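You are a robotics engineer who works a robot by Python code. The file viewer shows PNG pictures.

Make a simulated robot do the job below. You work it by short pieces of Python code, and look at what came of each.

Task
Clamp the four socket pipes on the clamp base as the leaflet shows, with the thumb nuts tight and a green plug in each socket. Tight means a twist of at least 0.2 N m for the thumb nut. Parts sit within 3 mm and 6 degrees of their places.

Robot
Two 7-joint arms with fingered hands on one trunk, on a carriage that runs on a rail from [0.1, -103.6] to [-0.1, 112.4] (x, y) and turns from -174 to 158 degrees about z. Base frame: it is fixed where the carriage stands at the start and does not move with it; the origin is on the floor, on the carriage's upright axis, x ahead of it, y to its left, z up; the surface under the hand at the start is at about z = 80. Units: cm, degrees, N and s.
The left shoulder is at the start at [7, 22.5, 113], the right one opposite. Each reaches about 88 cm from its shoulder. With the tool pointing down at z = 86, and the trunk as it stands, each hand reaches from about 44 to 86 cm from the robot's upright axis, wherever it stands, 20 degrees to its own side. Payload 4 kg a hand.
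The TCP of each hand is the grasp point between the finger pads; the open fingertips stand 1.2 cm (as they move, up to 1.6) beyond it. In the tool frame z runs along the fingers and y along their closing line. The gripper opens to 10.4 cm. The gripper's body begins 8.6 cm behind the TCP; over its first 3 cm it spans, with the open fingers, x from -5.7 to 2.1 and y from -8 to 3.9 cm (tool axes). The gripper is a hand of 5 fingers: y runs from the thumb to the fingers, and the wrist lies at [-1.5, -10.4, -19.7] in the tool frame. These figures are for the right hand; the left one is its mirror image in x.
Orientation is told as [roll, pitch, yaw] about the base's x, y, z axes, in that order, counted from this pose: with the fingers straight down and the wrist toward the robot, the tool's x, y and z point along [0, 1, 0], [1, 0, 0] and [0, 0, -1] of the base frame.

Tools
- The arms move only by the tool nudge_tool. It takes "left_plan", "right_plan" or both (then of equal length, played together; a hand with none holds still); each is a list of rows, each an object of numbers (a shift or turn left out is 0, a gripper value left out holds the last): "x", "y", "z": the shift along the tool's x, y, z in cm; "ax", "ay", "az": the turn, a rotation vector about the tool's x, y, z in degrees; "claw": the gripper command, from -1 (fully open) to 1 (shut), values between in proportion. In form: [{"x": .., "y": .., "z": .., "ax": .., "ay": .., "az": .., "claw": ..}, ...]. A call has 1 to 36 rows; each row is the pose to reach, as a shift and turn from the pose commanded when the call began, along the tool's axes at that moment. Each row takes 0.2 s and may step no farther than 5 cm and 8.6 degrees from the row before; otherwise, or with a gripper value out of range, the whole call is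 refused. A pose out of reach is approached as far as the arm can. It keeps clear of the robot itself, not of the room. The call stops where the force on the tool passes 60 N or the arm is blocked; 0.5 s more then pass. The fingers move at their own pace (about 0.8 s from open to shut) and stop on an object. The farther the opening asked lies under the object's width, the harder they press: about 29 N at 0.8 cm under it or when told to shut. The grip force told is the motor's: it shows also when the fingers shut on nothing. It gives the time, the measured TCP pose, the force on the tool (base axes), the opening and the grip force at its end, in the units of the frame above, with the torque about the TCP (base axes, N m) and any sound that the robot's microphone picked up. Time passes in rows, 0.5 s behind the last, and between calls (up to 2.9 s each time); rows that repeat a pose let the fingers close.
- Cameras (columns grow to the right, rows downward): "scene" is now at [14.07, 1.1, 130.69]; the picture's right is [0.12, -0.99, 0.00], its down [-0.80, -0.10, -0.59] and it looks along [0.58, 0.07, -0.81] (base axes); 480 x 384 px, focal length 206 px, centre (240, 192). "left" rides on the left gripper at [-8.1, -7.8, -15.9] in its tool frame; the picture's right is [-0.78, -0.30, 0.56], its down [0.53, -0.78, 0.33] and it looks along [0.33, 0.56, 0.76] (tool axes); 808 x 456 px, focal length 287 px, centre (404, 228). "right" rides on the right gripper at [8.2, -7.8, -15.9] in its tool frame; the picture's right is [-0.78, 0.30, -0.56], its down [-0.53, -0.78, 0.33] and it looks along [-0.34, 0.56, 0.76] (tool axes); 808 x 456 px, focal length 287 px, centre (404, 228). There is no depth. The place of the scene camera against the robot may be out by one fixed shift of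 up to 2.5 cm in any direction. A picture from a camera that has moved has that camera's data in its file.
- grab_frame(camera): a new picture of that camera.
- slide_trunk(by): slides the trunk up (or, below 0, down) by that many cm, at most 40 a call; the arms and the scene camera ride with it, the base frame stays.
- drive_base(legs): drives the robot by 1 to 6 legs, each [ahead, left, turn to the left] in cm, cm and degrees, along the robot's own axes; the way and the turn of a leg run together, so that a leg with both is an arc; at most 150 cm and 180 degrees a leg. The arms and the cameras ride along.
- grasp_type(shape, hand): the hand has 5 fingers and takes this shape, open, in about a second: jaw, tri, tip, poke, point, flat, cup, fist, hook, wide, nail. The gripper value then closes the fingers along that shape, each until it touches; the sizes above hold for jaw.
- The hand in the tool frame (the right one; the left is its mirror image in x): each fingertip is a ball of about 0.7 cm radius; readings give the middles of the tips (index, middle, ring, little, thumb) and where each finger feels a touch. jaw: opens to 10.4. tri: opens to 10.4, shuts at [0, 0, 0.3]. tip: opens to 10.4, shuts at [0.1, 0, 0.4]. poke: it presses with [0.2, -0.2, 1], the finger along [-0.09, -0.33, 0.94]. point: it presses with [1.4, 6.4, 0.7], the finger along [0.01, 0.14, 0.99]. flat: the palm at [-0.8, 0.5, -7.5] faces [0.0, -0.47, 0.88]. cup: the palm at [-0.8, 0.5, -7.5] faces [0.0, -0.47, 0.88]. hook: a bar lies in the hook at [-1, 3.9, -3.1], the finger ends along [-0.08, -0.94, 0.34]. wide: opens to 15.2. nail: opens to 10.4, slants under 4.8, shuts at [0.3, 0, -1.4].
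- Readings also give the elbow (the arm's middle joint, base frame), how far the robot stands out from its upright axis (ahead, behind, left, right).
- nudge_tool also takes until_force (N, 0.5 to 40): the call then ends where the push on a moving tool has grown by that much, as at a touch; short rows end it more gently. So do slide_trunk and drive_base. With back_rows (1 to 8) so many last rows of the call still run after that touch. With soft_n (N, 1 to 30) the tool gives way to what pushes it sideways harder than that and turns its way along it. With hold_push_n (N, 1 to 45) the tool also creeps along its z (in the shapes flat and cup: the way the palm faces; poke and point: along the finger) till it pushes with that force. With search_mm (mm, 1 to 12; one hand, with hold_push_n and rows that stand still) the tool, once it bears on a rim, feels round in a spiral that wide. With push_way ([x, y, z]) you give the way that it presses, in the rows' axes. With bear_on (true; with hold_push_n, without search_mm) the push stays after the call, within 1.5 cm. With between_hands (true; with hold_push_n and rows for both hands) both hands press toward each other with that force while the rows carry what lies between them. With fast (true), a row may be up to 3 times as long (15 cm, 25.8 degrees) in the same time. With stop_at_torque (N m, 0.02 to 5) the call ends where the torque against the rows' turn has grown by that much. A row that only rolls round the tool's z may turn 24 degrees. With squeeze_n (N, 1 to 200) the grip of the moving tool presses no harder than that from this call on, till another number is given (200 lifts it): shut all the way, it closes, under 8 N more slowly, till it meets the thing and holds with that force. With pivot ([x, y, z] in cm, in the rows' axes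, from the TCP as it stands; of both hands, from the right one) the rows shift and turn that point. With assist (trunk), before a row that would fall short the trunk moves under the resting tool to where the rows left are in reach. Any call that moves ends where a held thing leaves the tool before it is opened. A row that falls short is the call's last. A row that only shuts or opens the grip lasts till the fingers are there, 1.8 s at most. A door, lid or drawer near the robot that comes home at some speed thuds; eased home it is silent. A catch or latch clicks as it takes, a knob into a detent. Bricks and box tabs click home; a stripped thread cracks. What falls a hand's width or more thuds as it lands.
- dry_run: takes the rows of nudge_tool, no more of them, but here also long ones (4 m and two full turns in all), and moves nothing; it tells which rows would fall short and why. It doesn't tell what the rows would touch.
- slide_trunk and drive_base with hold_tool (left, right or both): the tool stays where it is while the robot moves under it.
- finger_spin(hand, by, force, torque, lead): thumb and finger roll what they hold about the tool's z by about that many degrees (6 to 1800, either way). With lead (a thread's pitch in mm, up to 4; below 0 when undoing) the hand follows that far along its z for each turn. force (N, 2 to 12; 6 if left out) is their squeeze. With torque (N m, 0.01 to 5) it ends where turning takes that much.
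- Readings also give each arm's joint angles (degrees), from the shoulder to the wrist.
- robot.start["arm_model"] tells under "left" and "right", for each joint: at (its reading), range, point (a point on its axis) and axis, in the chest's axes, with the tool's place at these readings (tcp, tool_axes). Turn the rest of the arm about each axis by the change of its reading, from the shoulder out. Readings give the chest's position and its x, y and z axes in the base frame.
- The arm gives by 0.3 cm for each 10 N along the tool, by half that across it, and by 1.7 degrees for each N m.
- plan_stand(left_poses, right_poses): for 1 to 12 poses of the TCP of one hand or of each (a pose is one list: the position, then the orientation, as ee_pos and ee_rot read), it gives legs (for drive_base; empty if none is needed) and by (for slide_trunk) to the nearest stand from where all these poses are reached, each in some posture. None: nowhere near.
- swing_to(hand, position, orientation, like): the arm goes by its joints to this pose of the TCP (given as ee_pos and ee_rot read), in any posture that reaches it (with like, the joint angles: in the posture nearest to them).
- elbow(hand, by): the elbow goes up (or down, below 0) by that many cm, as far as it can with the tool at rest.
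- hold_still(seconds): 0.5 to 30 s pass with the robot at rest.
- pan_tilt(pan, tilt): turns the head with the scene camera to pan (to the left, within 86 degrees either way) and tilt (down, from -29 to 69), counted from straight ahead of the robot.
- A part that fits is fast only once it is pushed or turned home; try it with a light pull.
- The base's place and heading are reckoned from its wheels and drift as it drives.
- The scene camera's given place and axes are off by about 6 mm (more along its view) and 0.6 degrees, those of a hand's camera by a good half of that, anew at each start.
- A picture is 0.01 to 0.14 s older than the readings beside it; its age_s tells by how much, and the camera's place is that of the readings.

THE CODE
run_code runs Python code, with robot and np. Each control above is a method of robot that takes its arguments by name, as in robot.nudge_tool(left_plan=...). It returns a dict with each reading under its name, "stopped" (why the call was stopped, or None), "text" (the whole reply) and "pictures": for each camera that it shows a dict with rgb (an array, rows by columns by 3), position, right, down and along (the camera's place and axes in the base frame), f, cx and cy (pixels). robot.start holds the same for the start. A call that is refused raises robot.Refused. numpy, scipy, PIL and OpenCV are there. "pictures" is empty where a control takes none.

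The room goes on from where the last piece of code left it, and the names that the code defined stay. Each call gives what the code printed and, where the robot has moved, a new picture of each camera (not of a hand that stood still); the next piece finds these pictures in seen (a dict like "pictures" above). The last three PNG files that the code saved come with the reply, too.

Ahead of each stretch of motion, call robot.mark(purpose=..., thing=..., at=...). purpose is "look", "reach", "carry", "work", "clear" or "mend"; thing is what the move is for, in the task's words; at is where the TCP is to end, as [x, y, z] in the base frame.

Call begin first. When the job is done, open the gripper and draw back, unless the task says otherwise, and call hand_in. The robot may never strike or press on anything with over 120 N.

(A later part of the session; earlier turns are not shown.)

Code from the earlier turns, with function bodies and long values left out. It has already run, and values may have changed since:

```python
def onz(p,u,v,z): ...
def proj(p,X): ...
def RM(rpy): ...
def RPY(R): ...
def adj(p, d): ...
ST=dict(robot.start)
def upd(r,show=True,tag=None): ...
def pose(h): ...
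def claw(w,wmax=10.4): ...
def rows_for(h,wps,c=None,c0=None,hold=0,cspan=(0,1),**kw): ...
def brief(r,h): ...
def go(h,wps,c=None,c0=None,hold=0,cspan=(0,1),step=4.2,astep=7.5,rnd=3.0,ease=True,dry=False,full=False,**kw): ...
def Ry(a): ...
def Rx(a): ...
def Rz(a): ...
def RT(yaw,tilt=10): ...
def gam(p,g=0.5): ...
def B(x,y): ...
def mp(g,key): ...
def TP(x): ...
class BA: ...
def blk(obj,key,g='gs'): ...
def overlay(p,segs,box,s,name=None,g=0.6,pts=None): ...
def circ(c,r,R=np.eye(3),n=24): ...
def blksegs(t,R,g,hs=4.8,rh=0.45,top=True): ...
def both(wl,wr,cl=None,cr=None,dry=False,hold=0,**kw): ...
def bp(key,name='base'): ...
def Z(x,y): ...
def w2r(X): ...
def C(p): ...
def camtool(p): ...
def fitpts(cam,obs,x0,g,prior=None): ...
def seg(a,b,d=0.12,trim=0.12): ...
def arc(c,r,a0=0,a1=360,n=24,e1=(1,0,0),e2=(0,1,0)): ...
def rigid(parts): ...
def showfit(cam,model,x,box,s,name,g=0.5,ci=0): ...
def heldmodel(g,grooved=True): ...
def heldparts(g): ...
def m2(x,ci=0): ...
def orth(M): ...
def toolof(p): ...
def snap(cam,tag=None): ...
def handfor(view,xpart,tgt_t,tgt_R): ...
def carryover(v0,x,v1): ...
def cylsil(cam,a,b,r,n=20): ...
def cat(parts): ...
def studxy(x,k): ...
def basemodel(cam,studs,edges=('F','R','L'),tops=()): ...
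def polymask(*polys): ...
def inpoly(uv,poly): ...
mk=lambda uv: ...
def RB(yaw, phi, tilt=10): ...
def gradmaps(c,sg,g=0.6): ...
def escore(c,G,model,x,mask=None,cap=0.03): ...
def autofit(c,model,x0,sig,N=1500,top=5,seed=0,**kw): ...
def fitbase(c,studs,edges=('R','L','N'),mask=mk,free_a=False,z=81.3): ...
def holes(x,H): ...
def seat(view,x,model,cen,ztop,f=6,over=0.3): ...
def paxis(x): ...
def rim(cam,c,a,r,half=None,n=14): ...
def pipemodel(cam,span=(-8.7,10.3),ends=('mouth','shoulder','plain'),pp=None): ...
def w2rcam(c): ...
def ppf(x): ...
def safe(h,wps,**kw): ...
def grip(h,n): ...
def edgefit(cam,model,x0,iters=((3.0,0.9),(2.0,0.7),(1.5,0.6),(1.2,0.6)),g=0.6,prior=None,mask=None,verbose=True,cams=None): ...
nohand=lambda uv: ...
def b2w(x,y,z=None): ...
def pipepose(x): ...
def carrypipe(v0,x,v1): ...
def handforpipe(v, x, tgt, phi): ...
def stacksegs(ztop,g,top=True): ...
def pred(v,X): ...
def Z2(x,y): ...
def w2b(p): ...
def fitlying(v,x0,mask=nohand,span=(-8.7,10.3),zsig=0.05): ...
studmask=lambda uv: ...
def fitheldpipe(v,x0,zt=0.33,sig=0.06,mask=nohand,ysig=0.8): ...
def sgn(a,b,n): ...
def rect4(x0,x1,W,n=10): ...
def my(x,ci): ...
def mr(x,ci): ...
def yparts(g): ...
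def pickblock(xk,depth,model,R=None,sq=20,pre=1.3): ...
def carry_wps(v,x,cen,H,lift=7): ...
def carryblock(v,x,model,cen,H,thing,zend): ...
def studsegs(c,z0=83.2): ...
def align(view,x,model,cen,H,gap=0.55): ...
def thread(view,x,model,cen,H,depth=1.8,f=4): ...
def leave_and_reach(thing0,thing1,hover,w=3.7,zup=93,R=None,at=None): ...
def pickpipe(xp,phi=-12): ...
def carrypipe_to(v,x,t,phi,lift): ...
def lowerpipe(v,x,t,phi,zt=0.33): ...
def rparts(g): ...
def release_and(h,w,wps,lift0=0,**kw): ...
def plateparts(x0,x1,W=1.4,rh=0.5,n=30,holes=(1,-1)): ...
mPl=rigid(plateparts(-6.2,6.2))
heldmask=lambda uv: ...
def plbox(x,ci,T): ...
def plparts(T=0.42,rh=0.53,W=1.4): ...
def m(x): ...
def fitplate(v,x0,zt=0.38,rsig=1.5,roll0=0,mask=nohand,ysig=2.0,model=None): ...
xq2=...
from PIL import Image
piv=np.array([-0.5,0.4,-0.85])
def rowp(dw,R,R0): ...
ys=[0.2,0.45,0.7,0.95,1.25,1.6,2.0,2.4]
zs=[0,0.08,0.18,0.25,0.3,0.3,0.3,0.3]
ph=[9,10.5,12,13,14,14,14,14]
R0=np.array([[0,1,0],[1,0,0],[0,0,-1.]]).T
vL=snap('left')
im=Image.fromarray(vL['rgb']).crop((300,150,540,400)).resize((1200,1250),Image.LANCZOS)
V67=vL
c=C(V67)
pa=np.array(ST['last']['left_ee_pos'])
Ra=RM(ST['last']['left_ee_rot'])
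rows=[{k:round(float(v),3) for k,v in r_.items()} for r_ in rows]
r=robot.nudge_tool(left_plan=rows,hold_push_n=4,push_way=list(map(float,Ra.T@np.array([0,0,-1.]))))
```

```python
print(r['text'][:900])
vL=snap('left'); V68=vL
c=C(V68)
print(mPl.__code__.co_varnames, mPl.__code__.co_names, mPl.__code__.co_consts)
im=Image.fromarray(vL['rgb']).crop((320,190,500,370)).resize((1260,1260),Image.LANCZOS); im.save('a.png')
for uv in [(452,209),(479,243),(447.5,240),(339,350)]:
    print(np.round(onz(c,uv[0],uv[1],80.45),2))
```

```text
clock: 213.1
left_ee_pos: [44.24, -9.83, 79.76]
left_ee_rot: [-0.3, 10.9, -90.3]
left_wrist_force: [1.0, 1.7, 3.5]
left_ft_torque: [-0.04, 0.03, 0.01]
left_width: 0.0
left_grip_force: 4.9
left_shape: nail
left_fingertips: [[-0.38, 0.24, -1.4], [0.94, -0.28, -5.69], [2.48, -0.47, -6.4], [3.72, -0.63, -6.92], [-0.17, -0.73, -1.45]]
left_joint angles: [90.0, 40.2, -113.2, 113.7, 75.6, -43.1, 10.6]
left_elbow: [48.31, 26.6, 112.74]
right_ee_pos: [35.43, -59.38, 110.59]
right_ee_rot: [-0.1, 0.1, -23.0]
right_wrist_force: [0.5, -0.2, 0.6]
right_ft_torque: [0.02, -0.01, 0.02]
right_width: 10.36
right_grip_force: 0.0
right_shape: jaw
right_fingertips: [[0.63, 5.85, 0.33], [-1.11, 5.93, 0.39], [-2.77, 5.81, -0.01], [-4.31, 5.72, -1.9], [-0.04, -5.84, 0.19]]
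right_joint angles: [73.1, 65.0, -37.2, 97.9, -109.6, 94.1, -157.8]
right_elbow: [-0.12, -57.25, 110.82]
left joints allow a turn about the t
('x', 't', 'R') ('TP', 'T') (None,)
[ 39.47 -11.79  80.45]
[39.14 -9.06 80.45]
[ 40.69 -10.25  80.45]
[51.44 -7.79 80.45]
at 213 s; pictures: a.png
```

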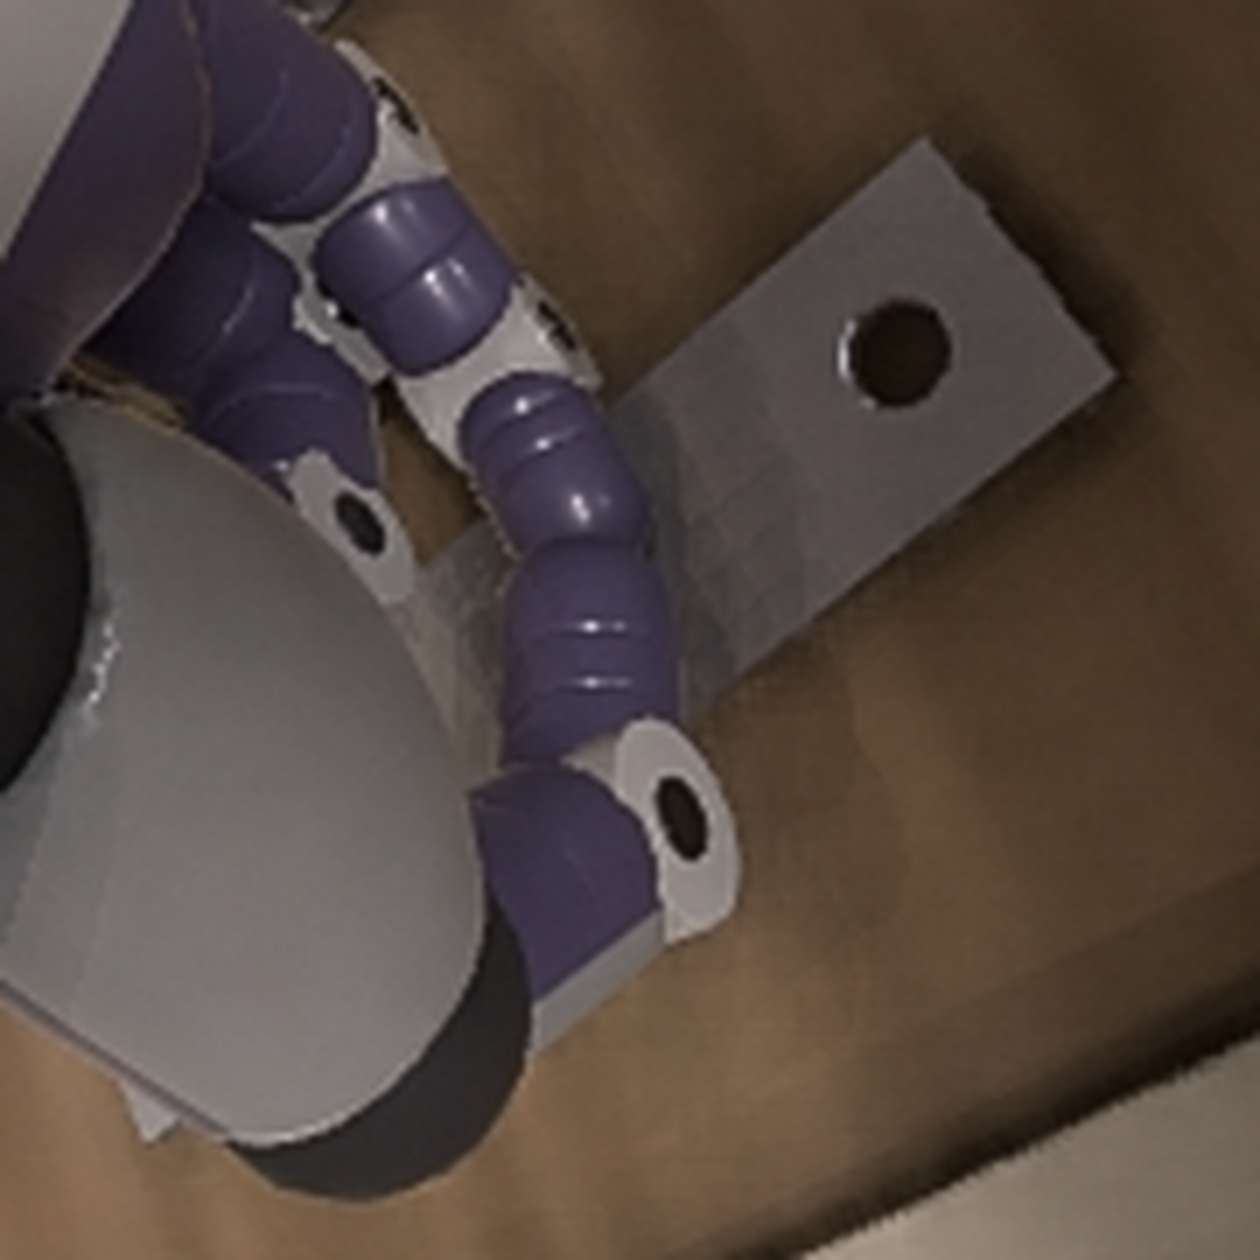

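```python
P=np.array([onz(c,320+u/7-0.43,190+v/7-0.43,80.45) for u,v in [(925,137),(1117,375),(147,1142),(897,352)]]); print(np.round(P,2))
d=P[2]-P[1]; yawp=np.degrees(np.arctan2(d[1],d[0])); L=np.linalg.norm(d); print(yawp,L,np.linalg.norm(P[0]-P[1]))
cen=(P[0]+P[2])/2; print(cen)
Rg=RB(yawp-90,0,0)
tcp=cen-Rg@np.array([-0.18,-0.095,0]); tcp[2]=80.3; print(tcp)
pa,_=pose('left')
robot.mark(purpose='reach',thing='cover plate',at=[float(tcp[0]),float(tcp[1]),79.35])
w=[(pa+[0.05,0,0.6],RB(-89,8,0)),(tcp,Rg)]
rows=rows_for('left',w,c=claw(3.9),c0=1.0,cspan=(0.2,0.9),hold=1,step=0.6,astep=3.5,rnd=0.3)
print(rows if not isinstance(rows,tuple) else rows[0])
```

```text
[[ 39.49 -11.79  80.45]
 [ 39.14  -9.04  80.45]
 [ 51.38  -7.57  80.45]
 [ 40.68 -10.25  80.45]]
6.866465861490937 12.326742444265196 2.768002377860852
[45.43335071 -9.6809046  80.45      ]
[45.62341746 -9.75370317 80.3       ]
[{'x': 0.0198118415482082, 'y': -0.047849644289225696, 'z': -0.24482649245332283, 'ax': -1.262847047790654, 'ay': 0.0038922388953411147, 'az': -0.5366570119019091, 'claw': 1.0}, {'x': 0.1696809831854172, 'y': -0.11693453249640758, 'z': -0.5631619178241903, 'ax': -3.7376915610228583, 'ay': -0.03214070819018149, 'az': -1.802230570657169, 'claw': 0.9081632653061225}, {'x': 0.525698178245455, 'y': -0.13625313643054932, 'z': -0.5611505290686453, 'ax': -6.092057626830844, 'ay': -0.17192790686432538, 'az': -3.5230188814574426, 'claw': 0.7551020408163265}, {'x': 0.894260946592143, 'y': -0.15254310848491012, 'z': -0.5396437613025412, 'ax': -8.446229169869609, 'ay': -0.31178574787583946, 'az': -5.244067627314416, 'claw': 0.6020408163265307}, {'x': 1.1706830228521536, 'y': -0.1647605875256805, 'z': -0.5235136854779668, 'ax': -10.211729988112932, 'ay': -0.4167255496299655, 'az': -6.53502531999073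, 'claw': 0.44897959183673475}, {'x': 1.2996799917734974, 'y': -0.17046207774470554, 'z': -0.5159863167598285, 'ax': -11.035592818770638, 'ay': -0.46571109168084013, 'az': -7.13752250646761, 'claw': 0.29591836734693877}, {'x': 1.2996799917734974, 'y': -0.17046207774470554, 'z': -0.5159863167598285, 'ax': -11.035592818770638, 'ay': -0.46571109168084013, 'az': -7.13752250646761, 'claw': 0.25}]
at 213 s; pictures: none, as the robot has not moved
```

```python
plc=cen.copy()
r=go('left',w,c=claw(3.9),c0=1.0,cspan=(0.2,0.9),hold=1,step=0.6,astep=3.5,rnd=0.3)
r=ST['last']
print(r['left_ee_pos'],r['left_ee_rot'],r['left_wrist_force'],r['left_fingertips'],r.get('left_touch'),r['left_width'])
vL=snap('left'); V69=vL
c=C(V69); pa,Ra=pose('left')
tips=[pa+Ra@np.array(t) for t in r['left_fingertips']]
print(np.round(tips[0],2),np.round(tips[4],2))
im=Image.fromarray(vL['rgb']).crop((300,180,500,380)).resize((1200,1200),Image.LANCZOS); im.save('a.png')
```

```text
t 214.8 stopped None | pos [45.58, -9.91, 80.2] rot [0.1, -0.3, -83.1] F [0.8, 0.1, 0.8] T [0.01, 0.03, -0.02] w 3.87 g 0.1 q [85.1, 48.1, -110.3, 117.5, 62.1, -34.6, 20.8]
   > left joints allow a turn about the tool's z of: [10.0, -140.0]
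[45.58, -9.91, 80.2] [0.1, -0.3, -83.1] [0.8, 0.1, 0.8] [[-0.11, 2.61, -1.46], [0.83, -0.42, -4.72], [2.49, -0.65, -5.5], [3.61, -0.75, -6.2], [-0.11, -2.77, -1.46]] None 3.87
[ 45.6  -12.49  81.69] [44.95 -7.15 81.65]
at 215 s; pictures: scene, left, a.png
```

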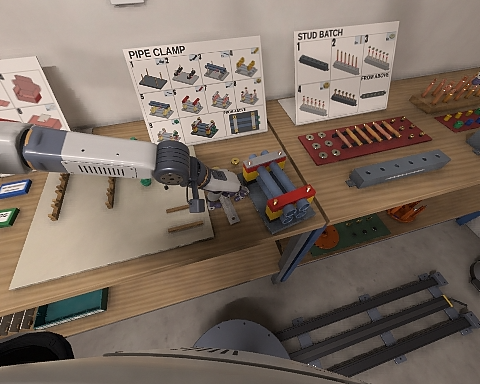

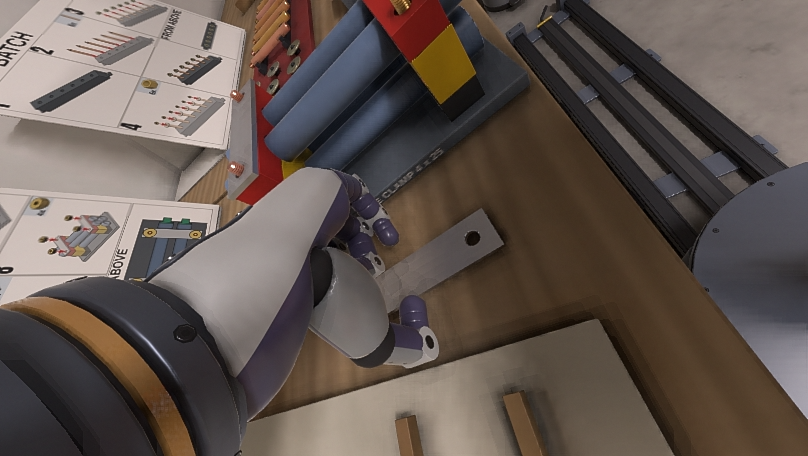

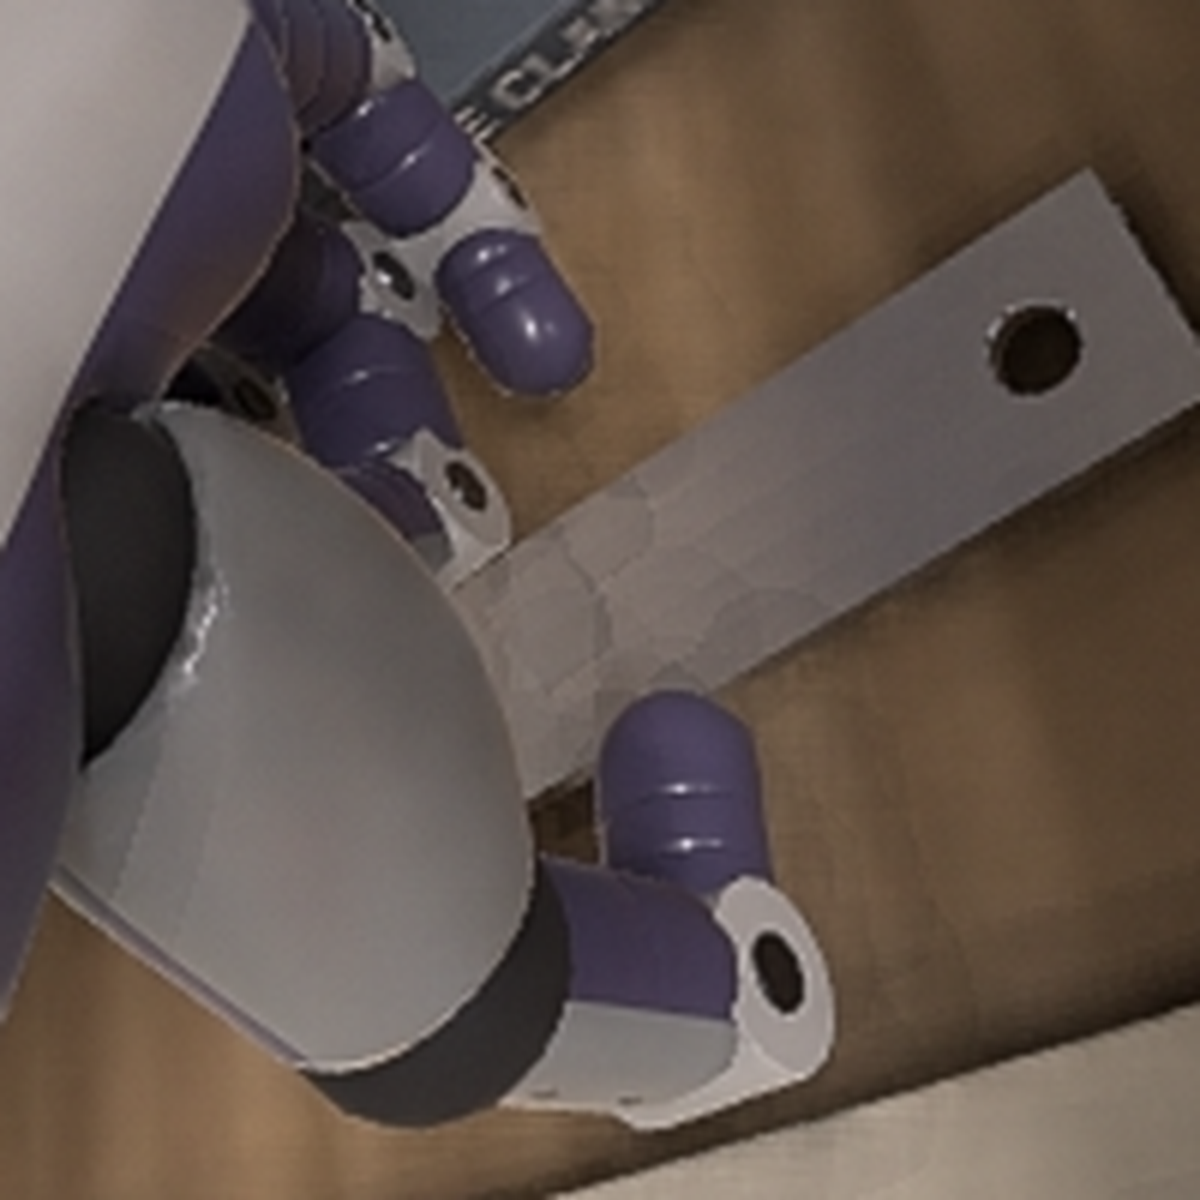

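```python
P=np.array([onz(c,300+u/6-0.42,180+v/6-0.42,80.45) for u,v in [(1087,168),(1035,348),(530,797),(1200,398),(450,595)]]); print(np.round(P,2))
u=np.array([np.cos(np.radians(yawp)),np.sin(np.radians(yawp)),0]); n=np.array([-u[1],u[0],0])
print(np.round((P-plc)@n,2),np.round((P-plc)@u,2), np.round([(t-plc)@n for t in (tips[0],tips[4])],2), np.round([(t-plc)@u for t in (tips[0],tips[4])],2))
off=(np.mean([(P[0]-plc)@n,(P[4]-plc)@n])+np.mean([(P[2]-plc)@n,(P[3]-plc)@n]))/2-np.mean([(t-plc)@n for t in (tips[0],tips[4])])
print('off',off)
assert abs(off)<0.4
dw=n*off+u*0.15
rows=[rowp(dw*f+[0,0,-z],Ra,Ra) for f,z in [(0.6,0.3),(1,0.55),(1,0.65),(1,0.65),(1,0.65),(1,0.65)]]
rows=[{k:round(float(v),3) for k,v in r_.items()} for r_ in rows]
r=robot.nudge_tool(left_plan=rows,hold_push_n=3)
upd(r,False)
print(r['stopped'],r['left_ee_pos'],r['left_ee_rot'],r['left_wrist_force'],r.get('left_mean force'),r['left_fingertips'],r.get('left_touch'),r['left_width'])
```

```text
[[ 39.3  -11.88  80.45]
 [ 40.48 -10.3   80.45]
 [ 47.55  -8.05  80.45]
 [ 39.19  -9.09  80.45]
 [ 48.16 -10.72  80.45]]
[-1.45 -0.02  1.36  1.33 -1.36] [-6.35 -4.99  2.29 -6.13  2.59] [-2.81  2.57] [-0.17 -0.17]
off 0.09368994138963849
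None [45.67, -9.79, 79.32] [0.1, -0.4, -83.2] [0.8, 0.4, 3.4] [0.12, -0.05, 3.34] [[-0.11, 2.61, -1.46], [0.83, -0.42, -4.72], [2.49, -0.65, -5.5], [3.61, -0.75, -6.2], [-0.11, -2.77, -1.52]] [[-0.47, 2.34, -0.67], None, None, None, [0.09, -2.53, -0.74]] 3.99
at 216 s; pictures: scene, left
```

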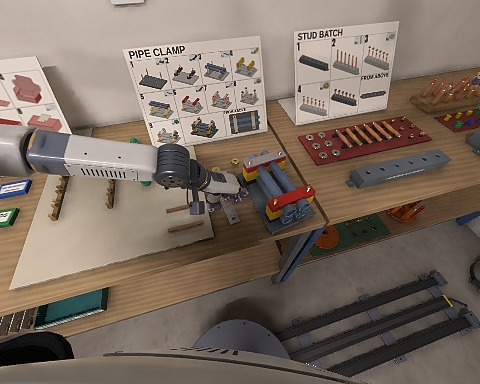

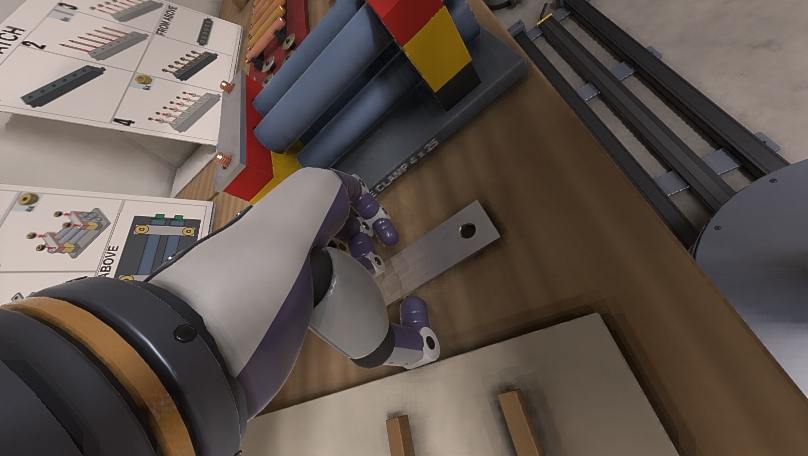

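```python
r=robot.nudge_tool(left_plan=[{'claw':1.0}]*2,hold_push_n=3,squeeze_n=5)
upd(r,False)
print(r['stopped'],r['left_ee_pos'],r['left_ee_rot'],r['left_wrist_force'],r.get('left_mean force'),r['left_fingertips'],r.get('left_touch'),r['left_width'],r['left_grip_force'])
vL=snap('left'); V70=vL
im=Image.fromarray(vL['rgb']).crop((310,180,510,380)).resize((1200,1200),Image.LANCZOS); im.save('a.png')
```

```text
None [45.66, -9.81, 79.32] [0.1, -0.4, -83.2] [0.8, -0.4, 4.3] [0.38, -0.5, 3.17] [[-0.26, 1.71, -1.43], [0.83, -0.42, -4.72], [2.49, -0.65, -5.5], [3.61, -0.75, -6.2], [-0.28, -2.23, -1.52]] [[-0.37, 1.29, -0.88], None, None, None, [-0.1, -1.65, -1.03]] 2.48 3.3
at 217 s; pictures: scene, left, a.png
```

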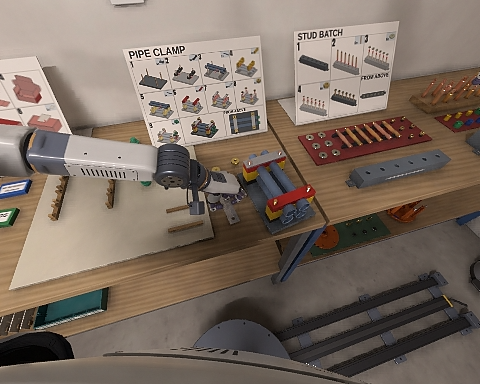

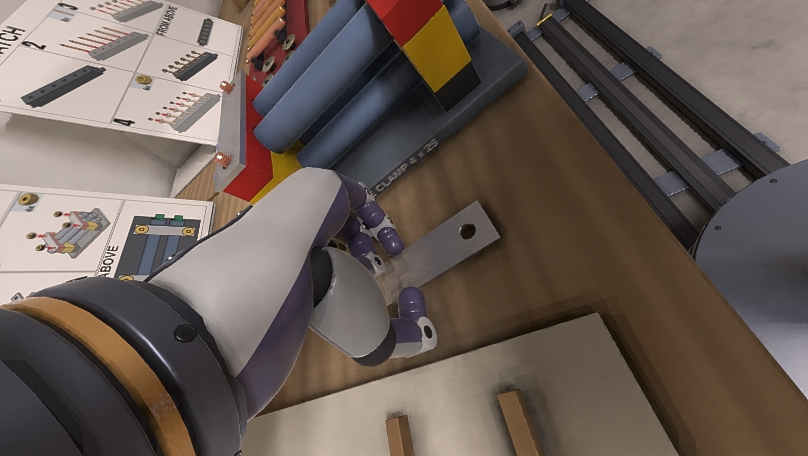

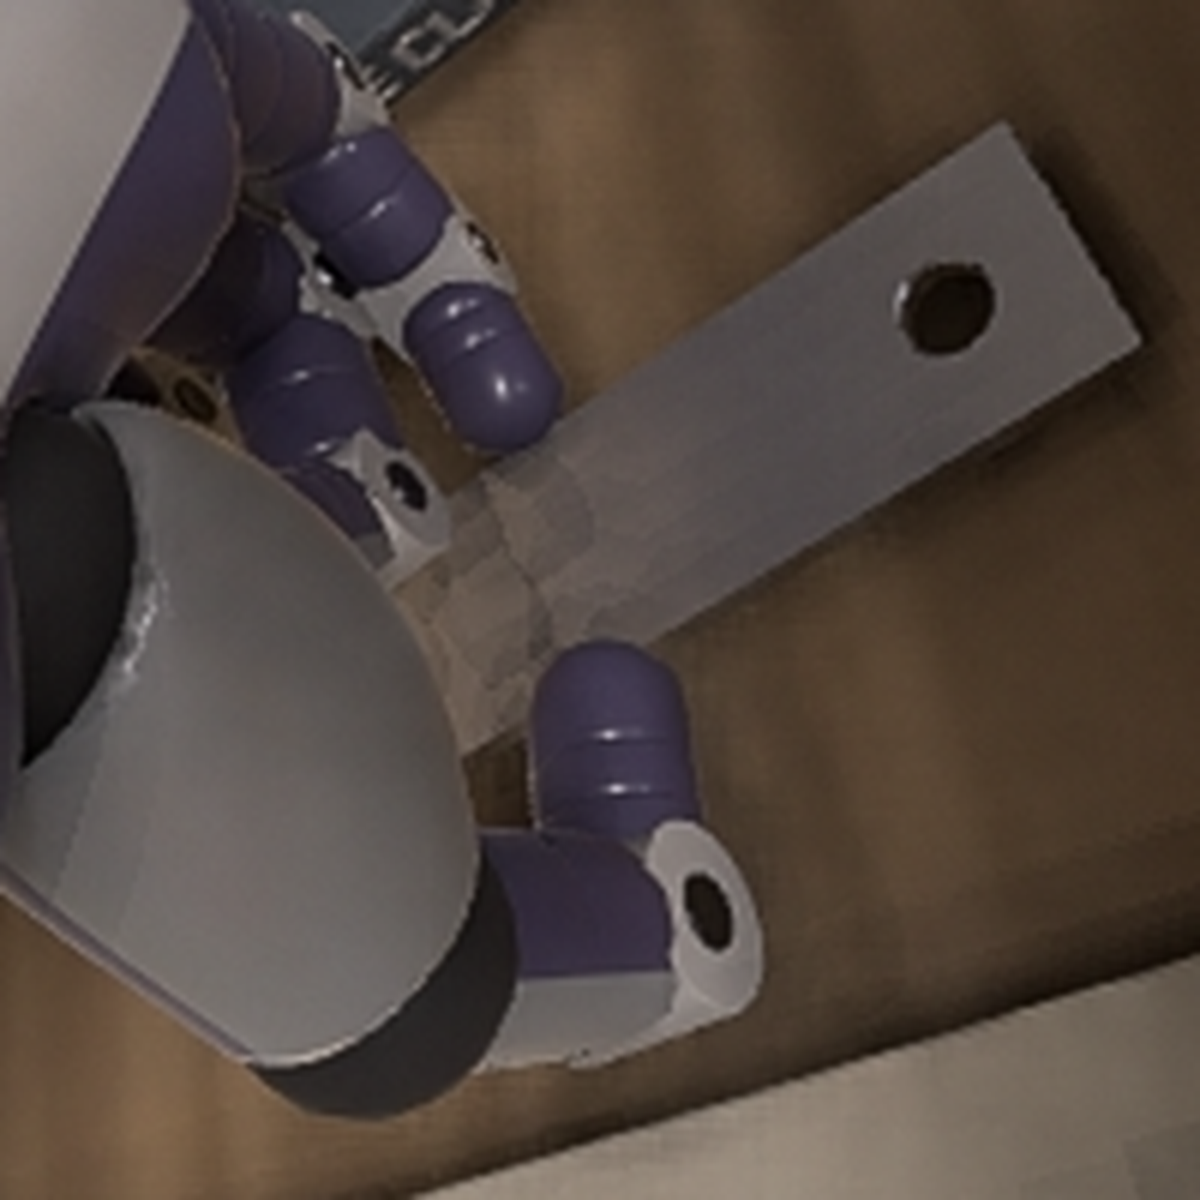

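```python
robot.mark(purpose='carry',thing='cover plate',at=[38.3,-24.8,88.0])
r=robot.nudge_tool(left_plan=[{'z':0.0},{'z':-0.4},{'z':-1.2},{'z':-2.0},{'z':-2.4}])
upd(r,False)
print(r['stopped'],r['left_ee_pos'],r['left_ee_rot'],r['left_wrist_force'],r.get('left_mean force'),r['left_fingertips'],r.get('left_touch'),r['left_width'],r['left_grip_force'])
vL=snap('left'); V71=vL
im=Image.fromarray(vL['rgb']).crop((310,180,510,380)).resize((1200,1200),Image.LANCZOS); im.save('a.png')
```

```text
None [45.67, -9.62, 81.49] [0.3, -0.4, -83.1] [0.4, 0.1, -1.2] None [[-0.37, 1.77, -1.28], [0.76, -0.32, -5.74], [2.54, -0.6, -6.36], [3.58, -0.61, -6.89], [-0.23, -1.98, -1.48]] [[0.18, 1.35, -0.79], None, None, None, [0.07, -1.43, -0.67]] 2.18 5.1
at 219 s; pictures: scene, left, a.png
```

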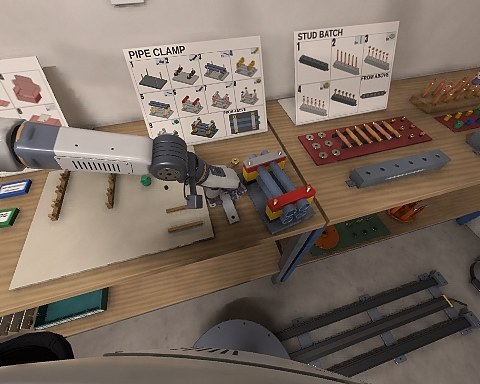

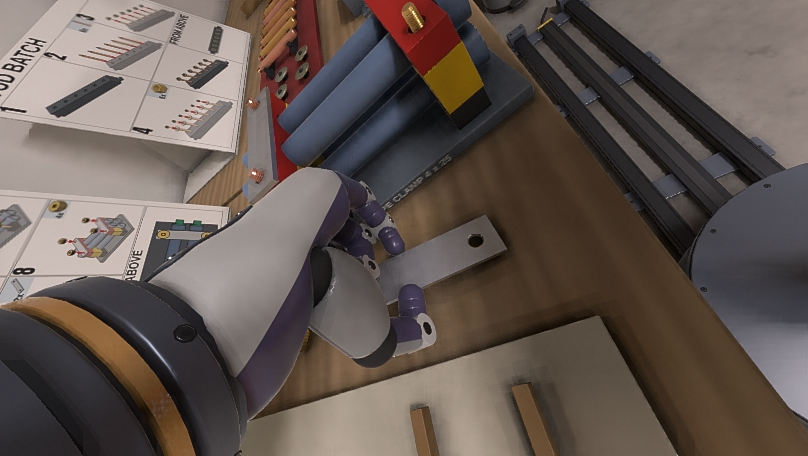

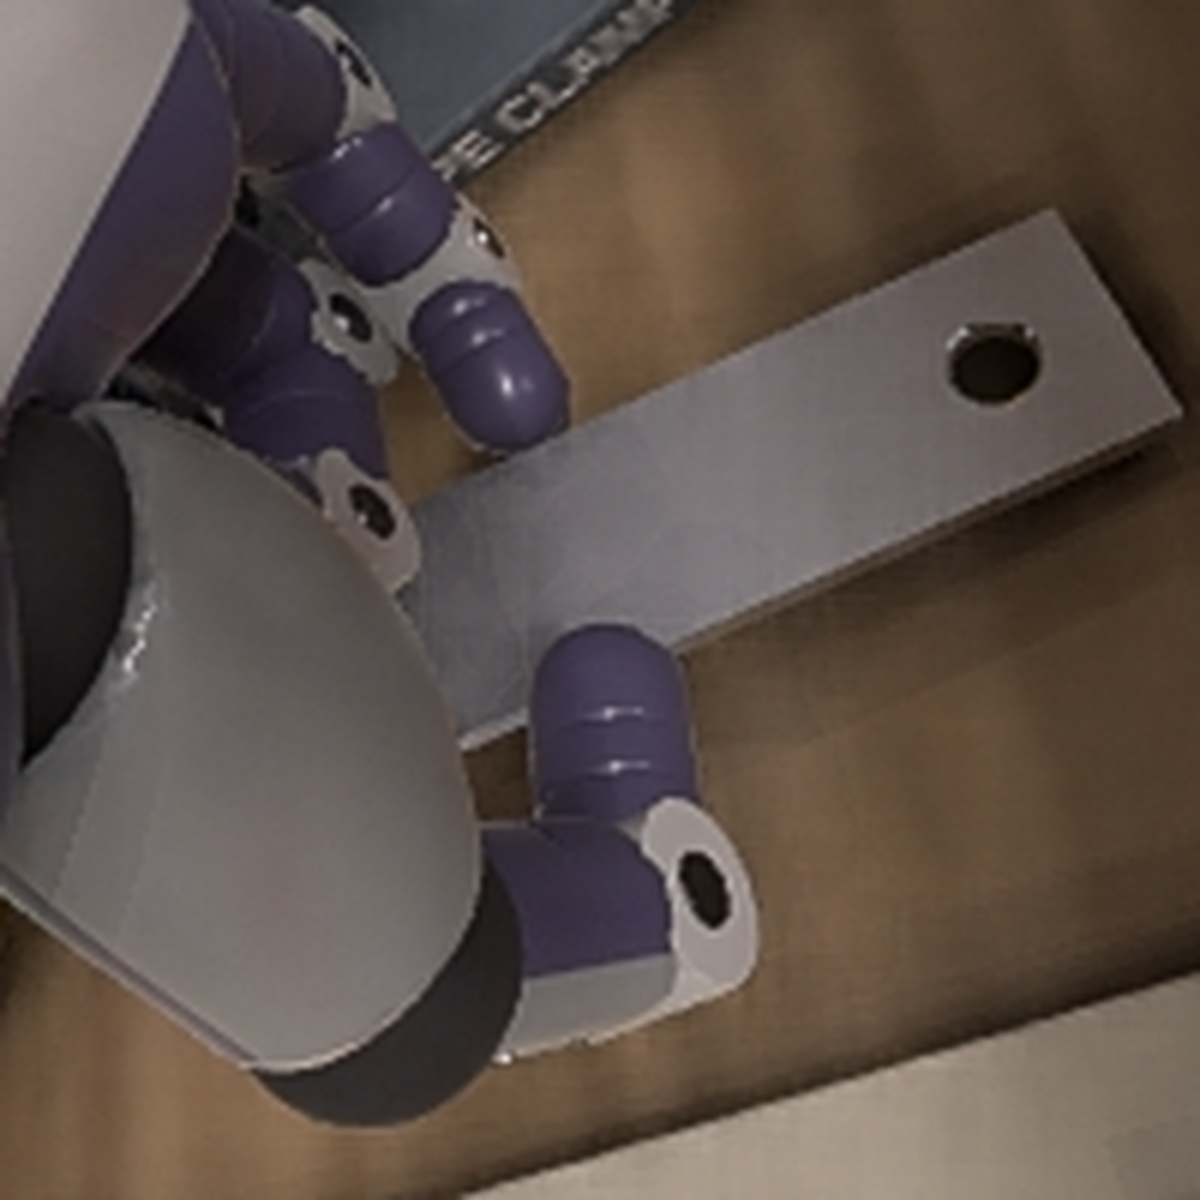

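```python
vS=robot.grab_frame(camera='scene'); vS=vS['pictures']['scene'] if 'pictures' in vS else vS
from scipy.optimize import least_squares
c=C(V71); pa,Ra=pose('left')
def plpts(x):
    R=Rz(x[5])@Ry(x[4])@Rx(x[3])
    f=lambda *a: x[:3]+R@np.array(a)
    return f
obs=np.array([(1054,208),(1183,413),(994,365)])/6+[310-0.42,180-0.42]
lines={'R':np.array([(412,510),(575,428),(800,325)])/6+[310-0.42,180-0.42],'L':np.array([(462,738),(690,633),(900,540)])/6+[310-0.42,180-0.42]}
def dline(a,b,q):
    d=(b-a)/np.linalg.norm(b-a); return (q-a)@np.array([-d[1],d[0]])
tch=[pa+Ra@np.array(t) for t in (r['left_touch'][0],r['left_touch'][4])]; print(np.round(tch,2))
def res(x):
    f=plpts(x)
    pr=lambda X: np.array(proj(c,np.array([X]))).reshape(-1)[:2]
    o=[pr(f(-6.2,-1.4,0))-obs[0],pr(f(-6.2,1.4,0))-obs[1],pr(f(-4.8,0,0))-obs[2]]
    o.append(dline(pr(f(-6.2,-1.4,0)),pr(f(2,-1.4,0)),lines['R'])); o.append(dline(pr(f(-6.2,1.4,0)),pr(f(2,1.4,0)),lines['L']))
    R=Rz(x[5])@Ry(x[4])@Rx(x[3])
    for t in tch: o.append([((R.T@(t-x[:3]))[2]+0.15)/0.3])
    return np.concatenate([np.ravel(a) for a in o])
s=least_squares(res,np.array([45.5,-9.6,82.3,0,0,5.])); print(np.round(s.x,2),np.round(s.fun,2))
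J=s.jac; print(np.round(np.sqrt(np.diag(np.linalg.inv(J.T@J)))*0.4,2))
f=plpts(s.x); print(np.round([f(-6.2,0,-0.42),f(6.2,0,-0.42)],2))
Image.fromarray(vS['rgb']).crop((190,165,270,235)).resize((1120,980),Image.LANCZOS).save('a.png')
Image.fromarray(gam(V71,0.6) if not isinstance(gam(V71,0.6),dict) else gam(V71,0.6)['rgb']).crop((270,190,530,400)).resize((1300,1050),Image.LANCZOS).save('b.png')
```

```text
[[ 45.98 -11.02  82.45]
 [ 45.54  -8.27  82.31]]
[ 45.38  -9.73  82.39   0.98 -17.02   7.14] [-0.   -0.01  0.04  0.04 -0.22 -0.44 -0.5   0.43  0.17 -0.07  0.3   0.09  0.32 -0.19]
[0.03 0.04 0.08 1.1  1.25 0.62]
[[ 39.62 -10.44  80.18]
 [ 51.38  -8.97  83.81]]
at 219 s; pictures: a.png, b.png
```

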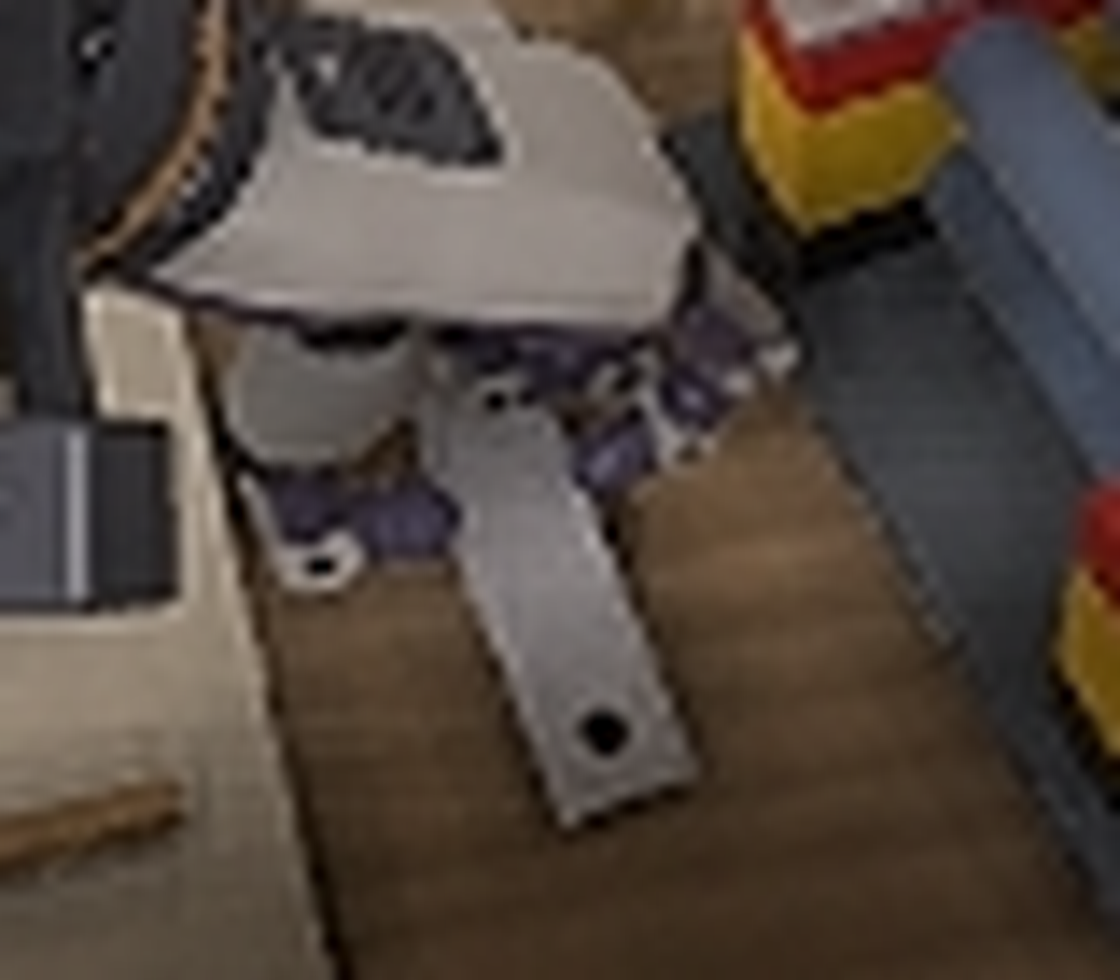

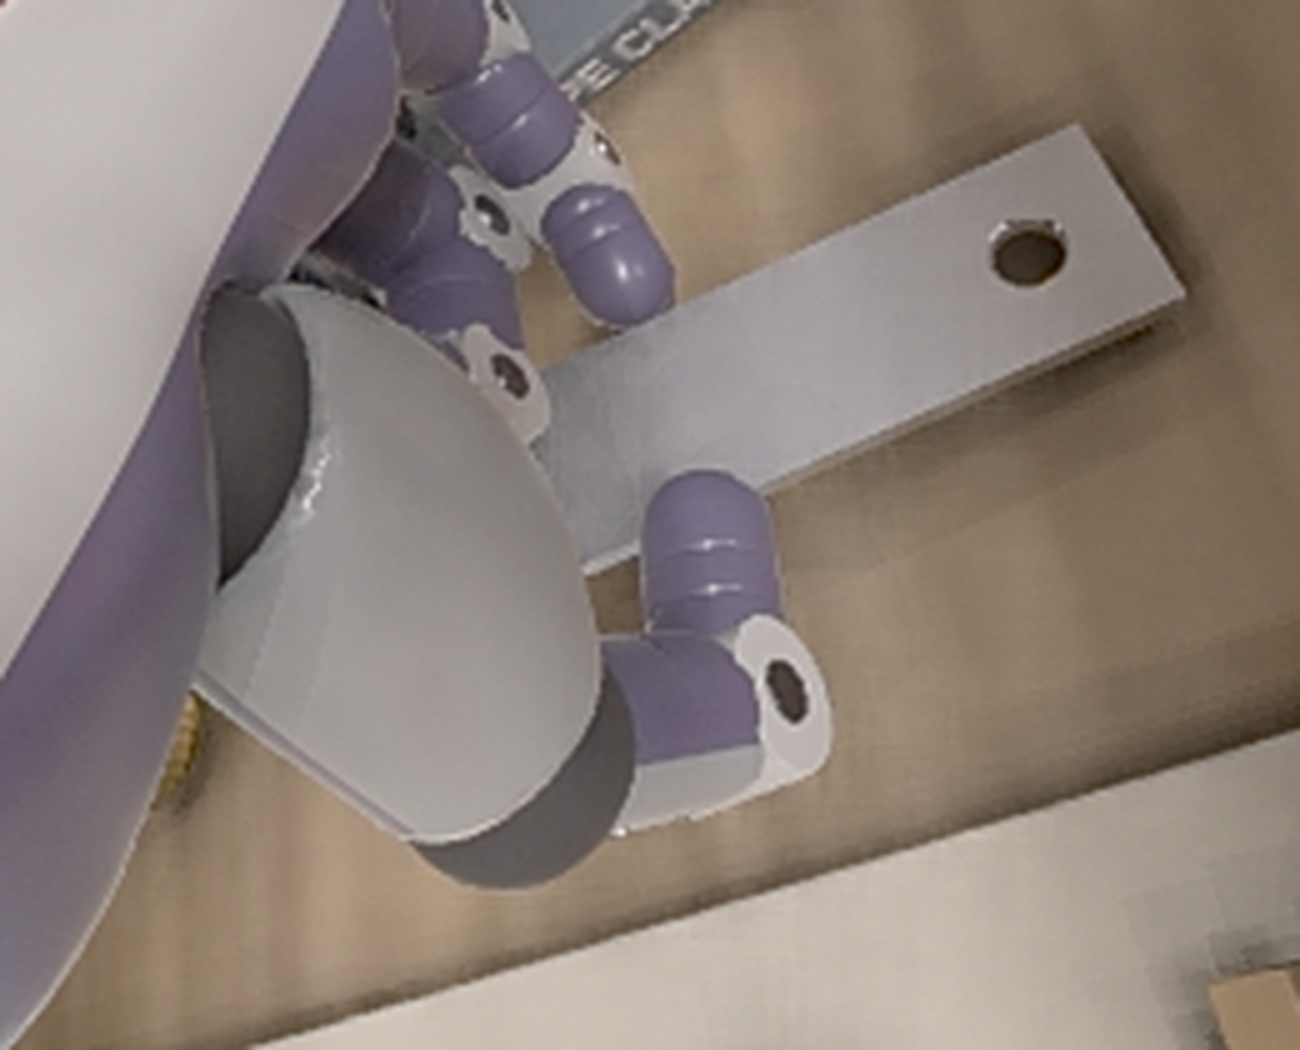

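```python
xh71=s.x.copy()
r=robot.nudge_tool(left_plan=[{'z':0.0,'claw':1.0},{'z':-0.3},{'z':-1.0},{'z':-1.7},{'z':-2.1}],squeeze_n=8)
upd(r,False)
print(r['stopped'],r['left_ee_pos'],r['left_ee_rot'],r['left_wrist_force'],r.get('left_mean force'),r['left_fingertips'],r.get('left_touch'),r['left_width'],r['left_grip_force'])
vL=snap('left'); V72=vL
im=Image.fromarray(vL['rgb']).crop((310,180,530,400)).resize((1320,1320),Image.LANCZOS); im.save('a.png')
```

```text
None [45.59, -9.72, 83.82] [0.2, -0.4, -83.1] [-1.3, -0.2, -1.0] None [[-0.23, 1.75, -1.31], [0.81, -0.22, -5.85], [2.51, -0.46, -6.48], [3.66, -0.51, -7.05], [-0.43, -2.01, -1.43]] [[0.13, 1.3, -0.78], None, None, None, [0.04, -1.55, -0.73]] 2.1 8.0
at 220 s; pictures: scene, left, a.png
```

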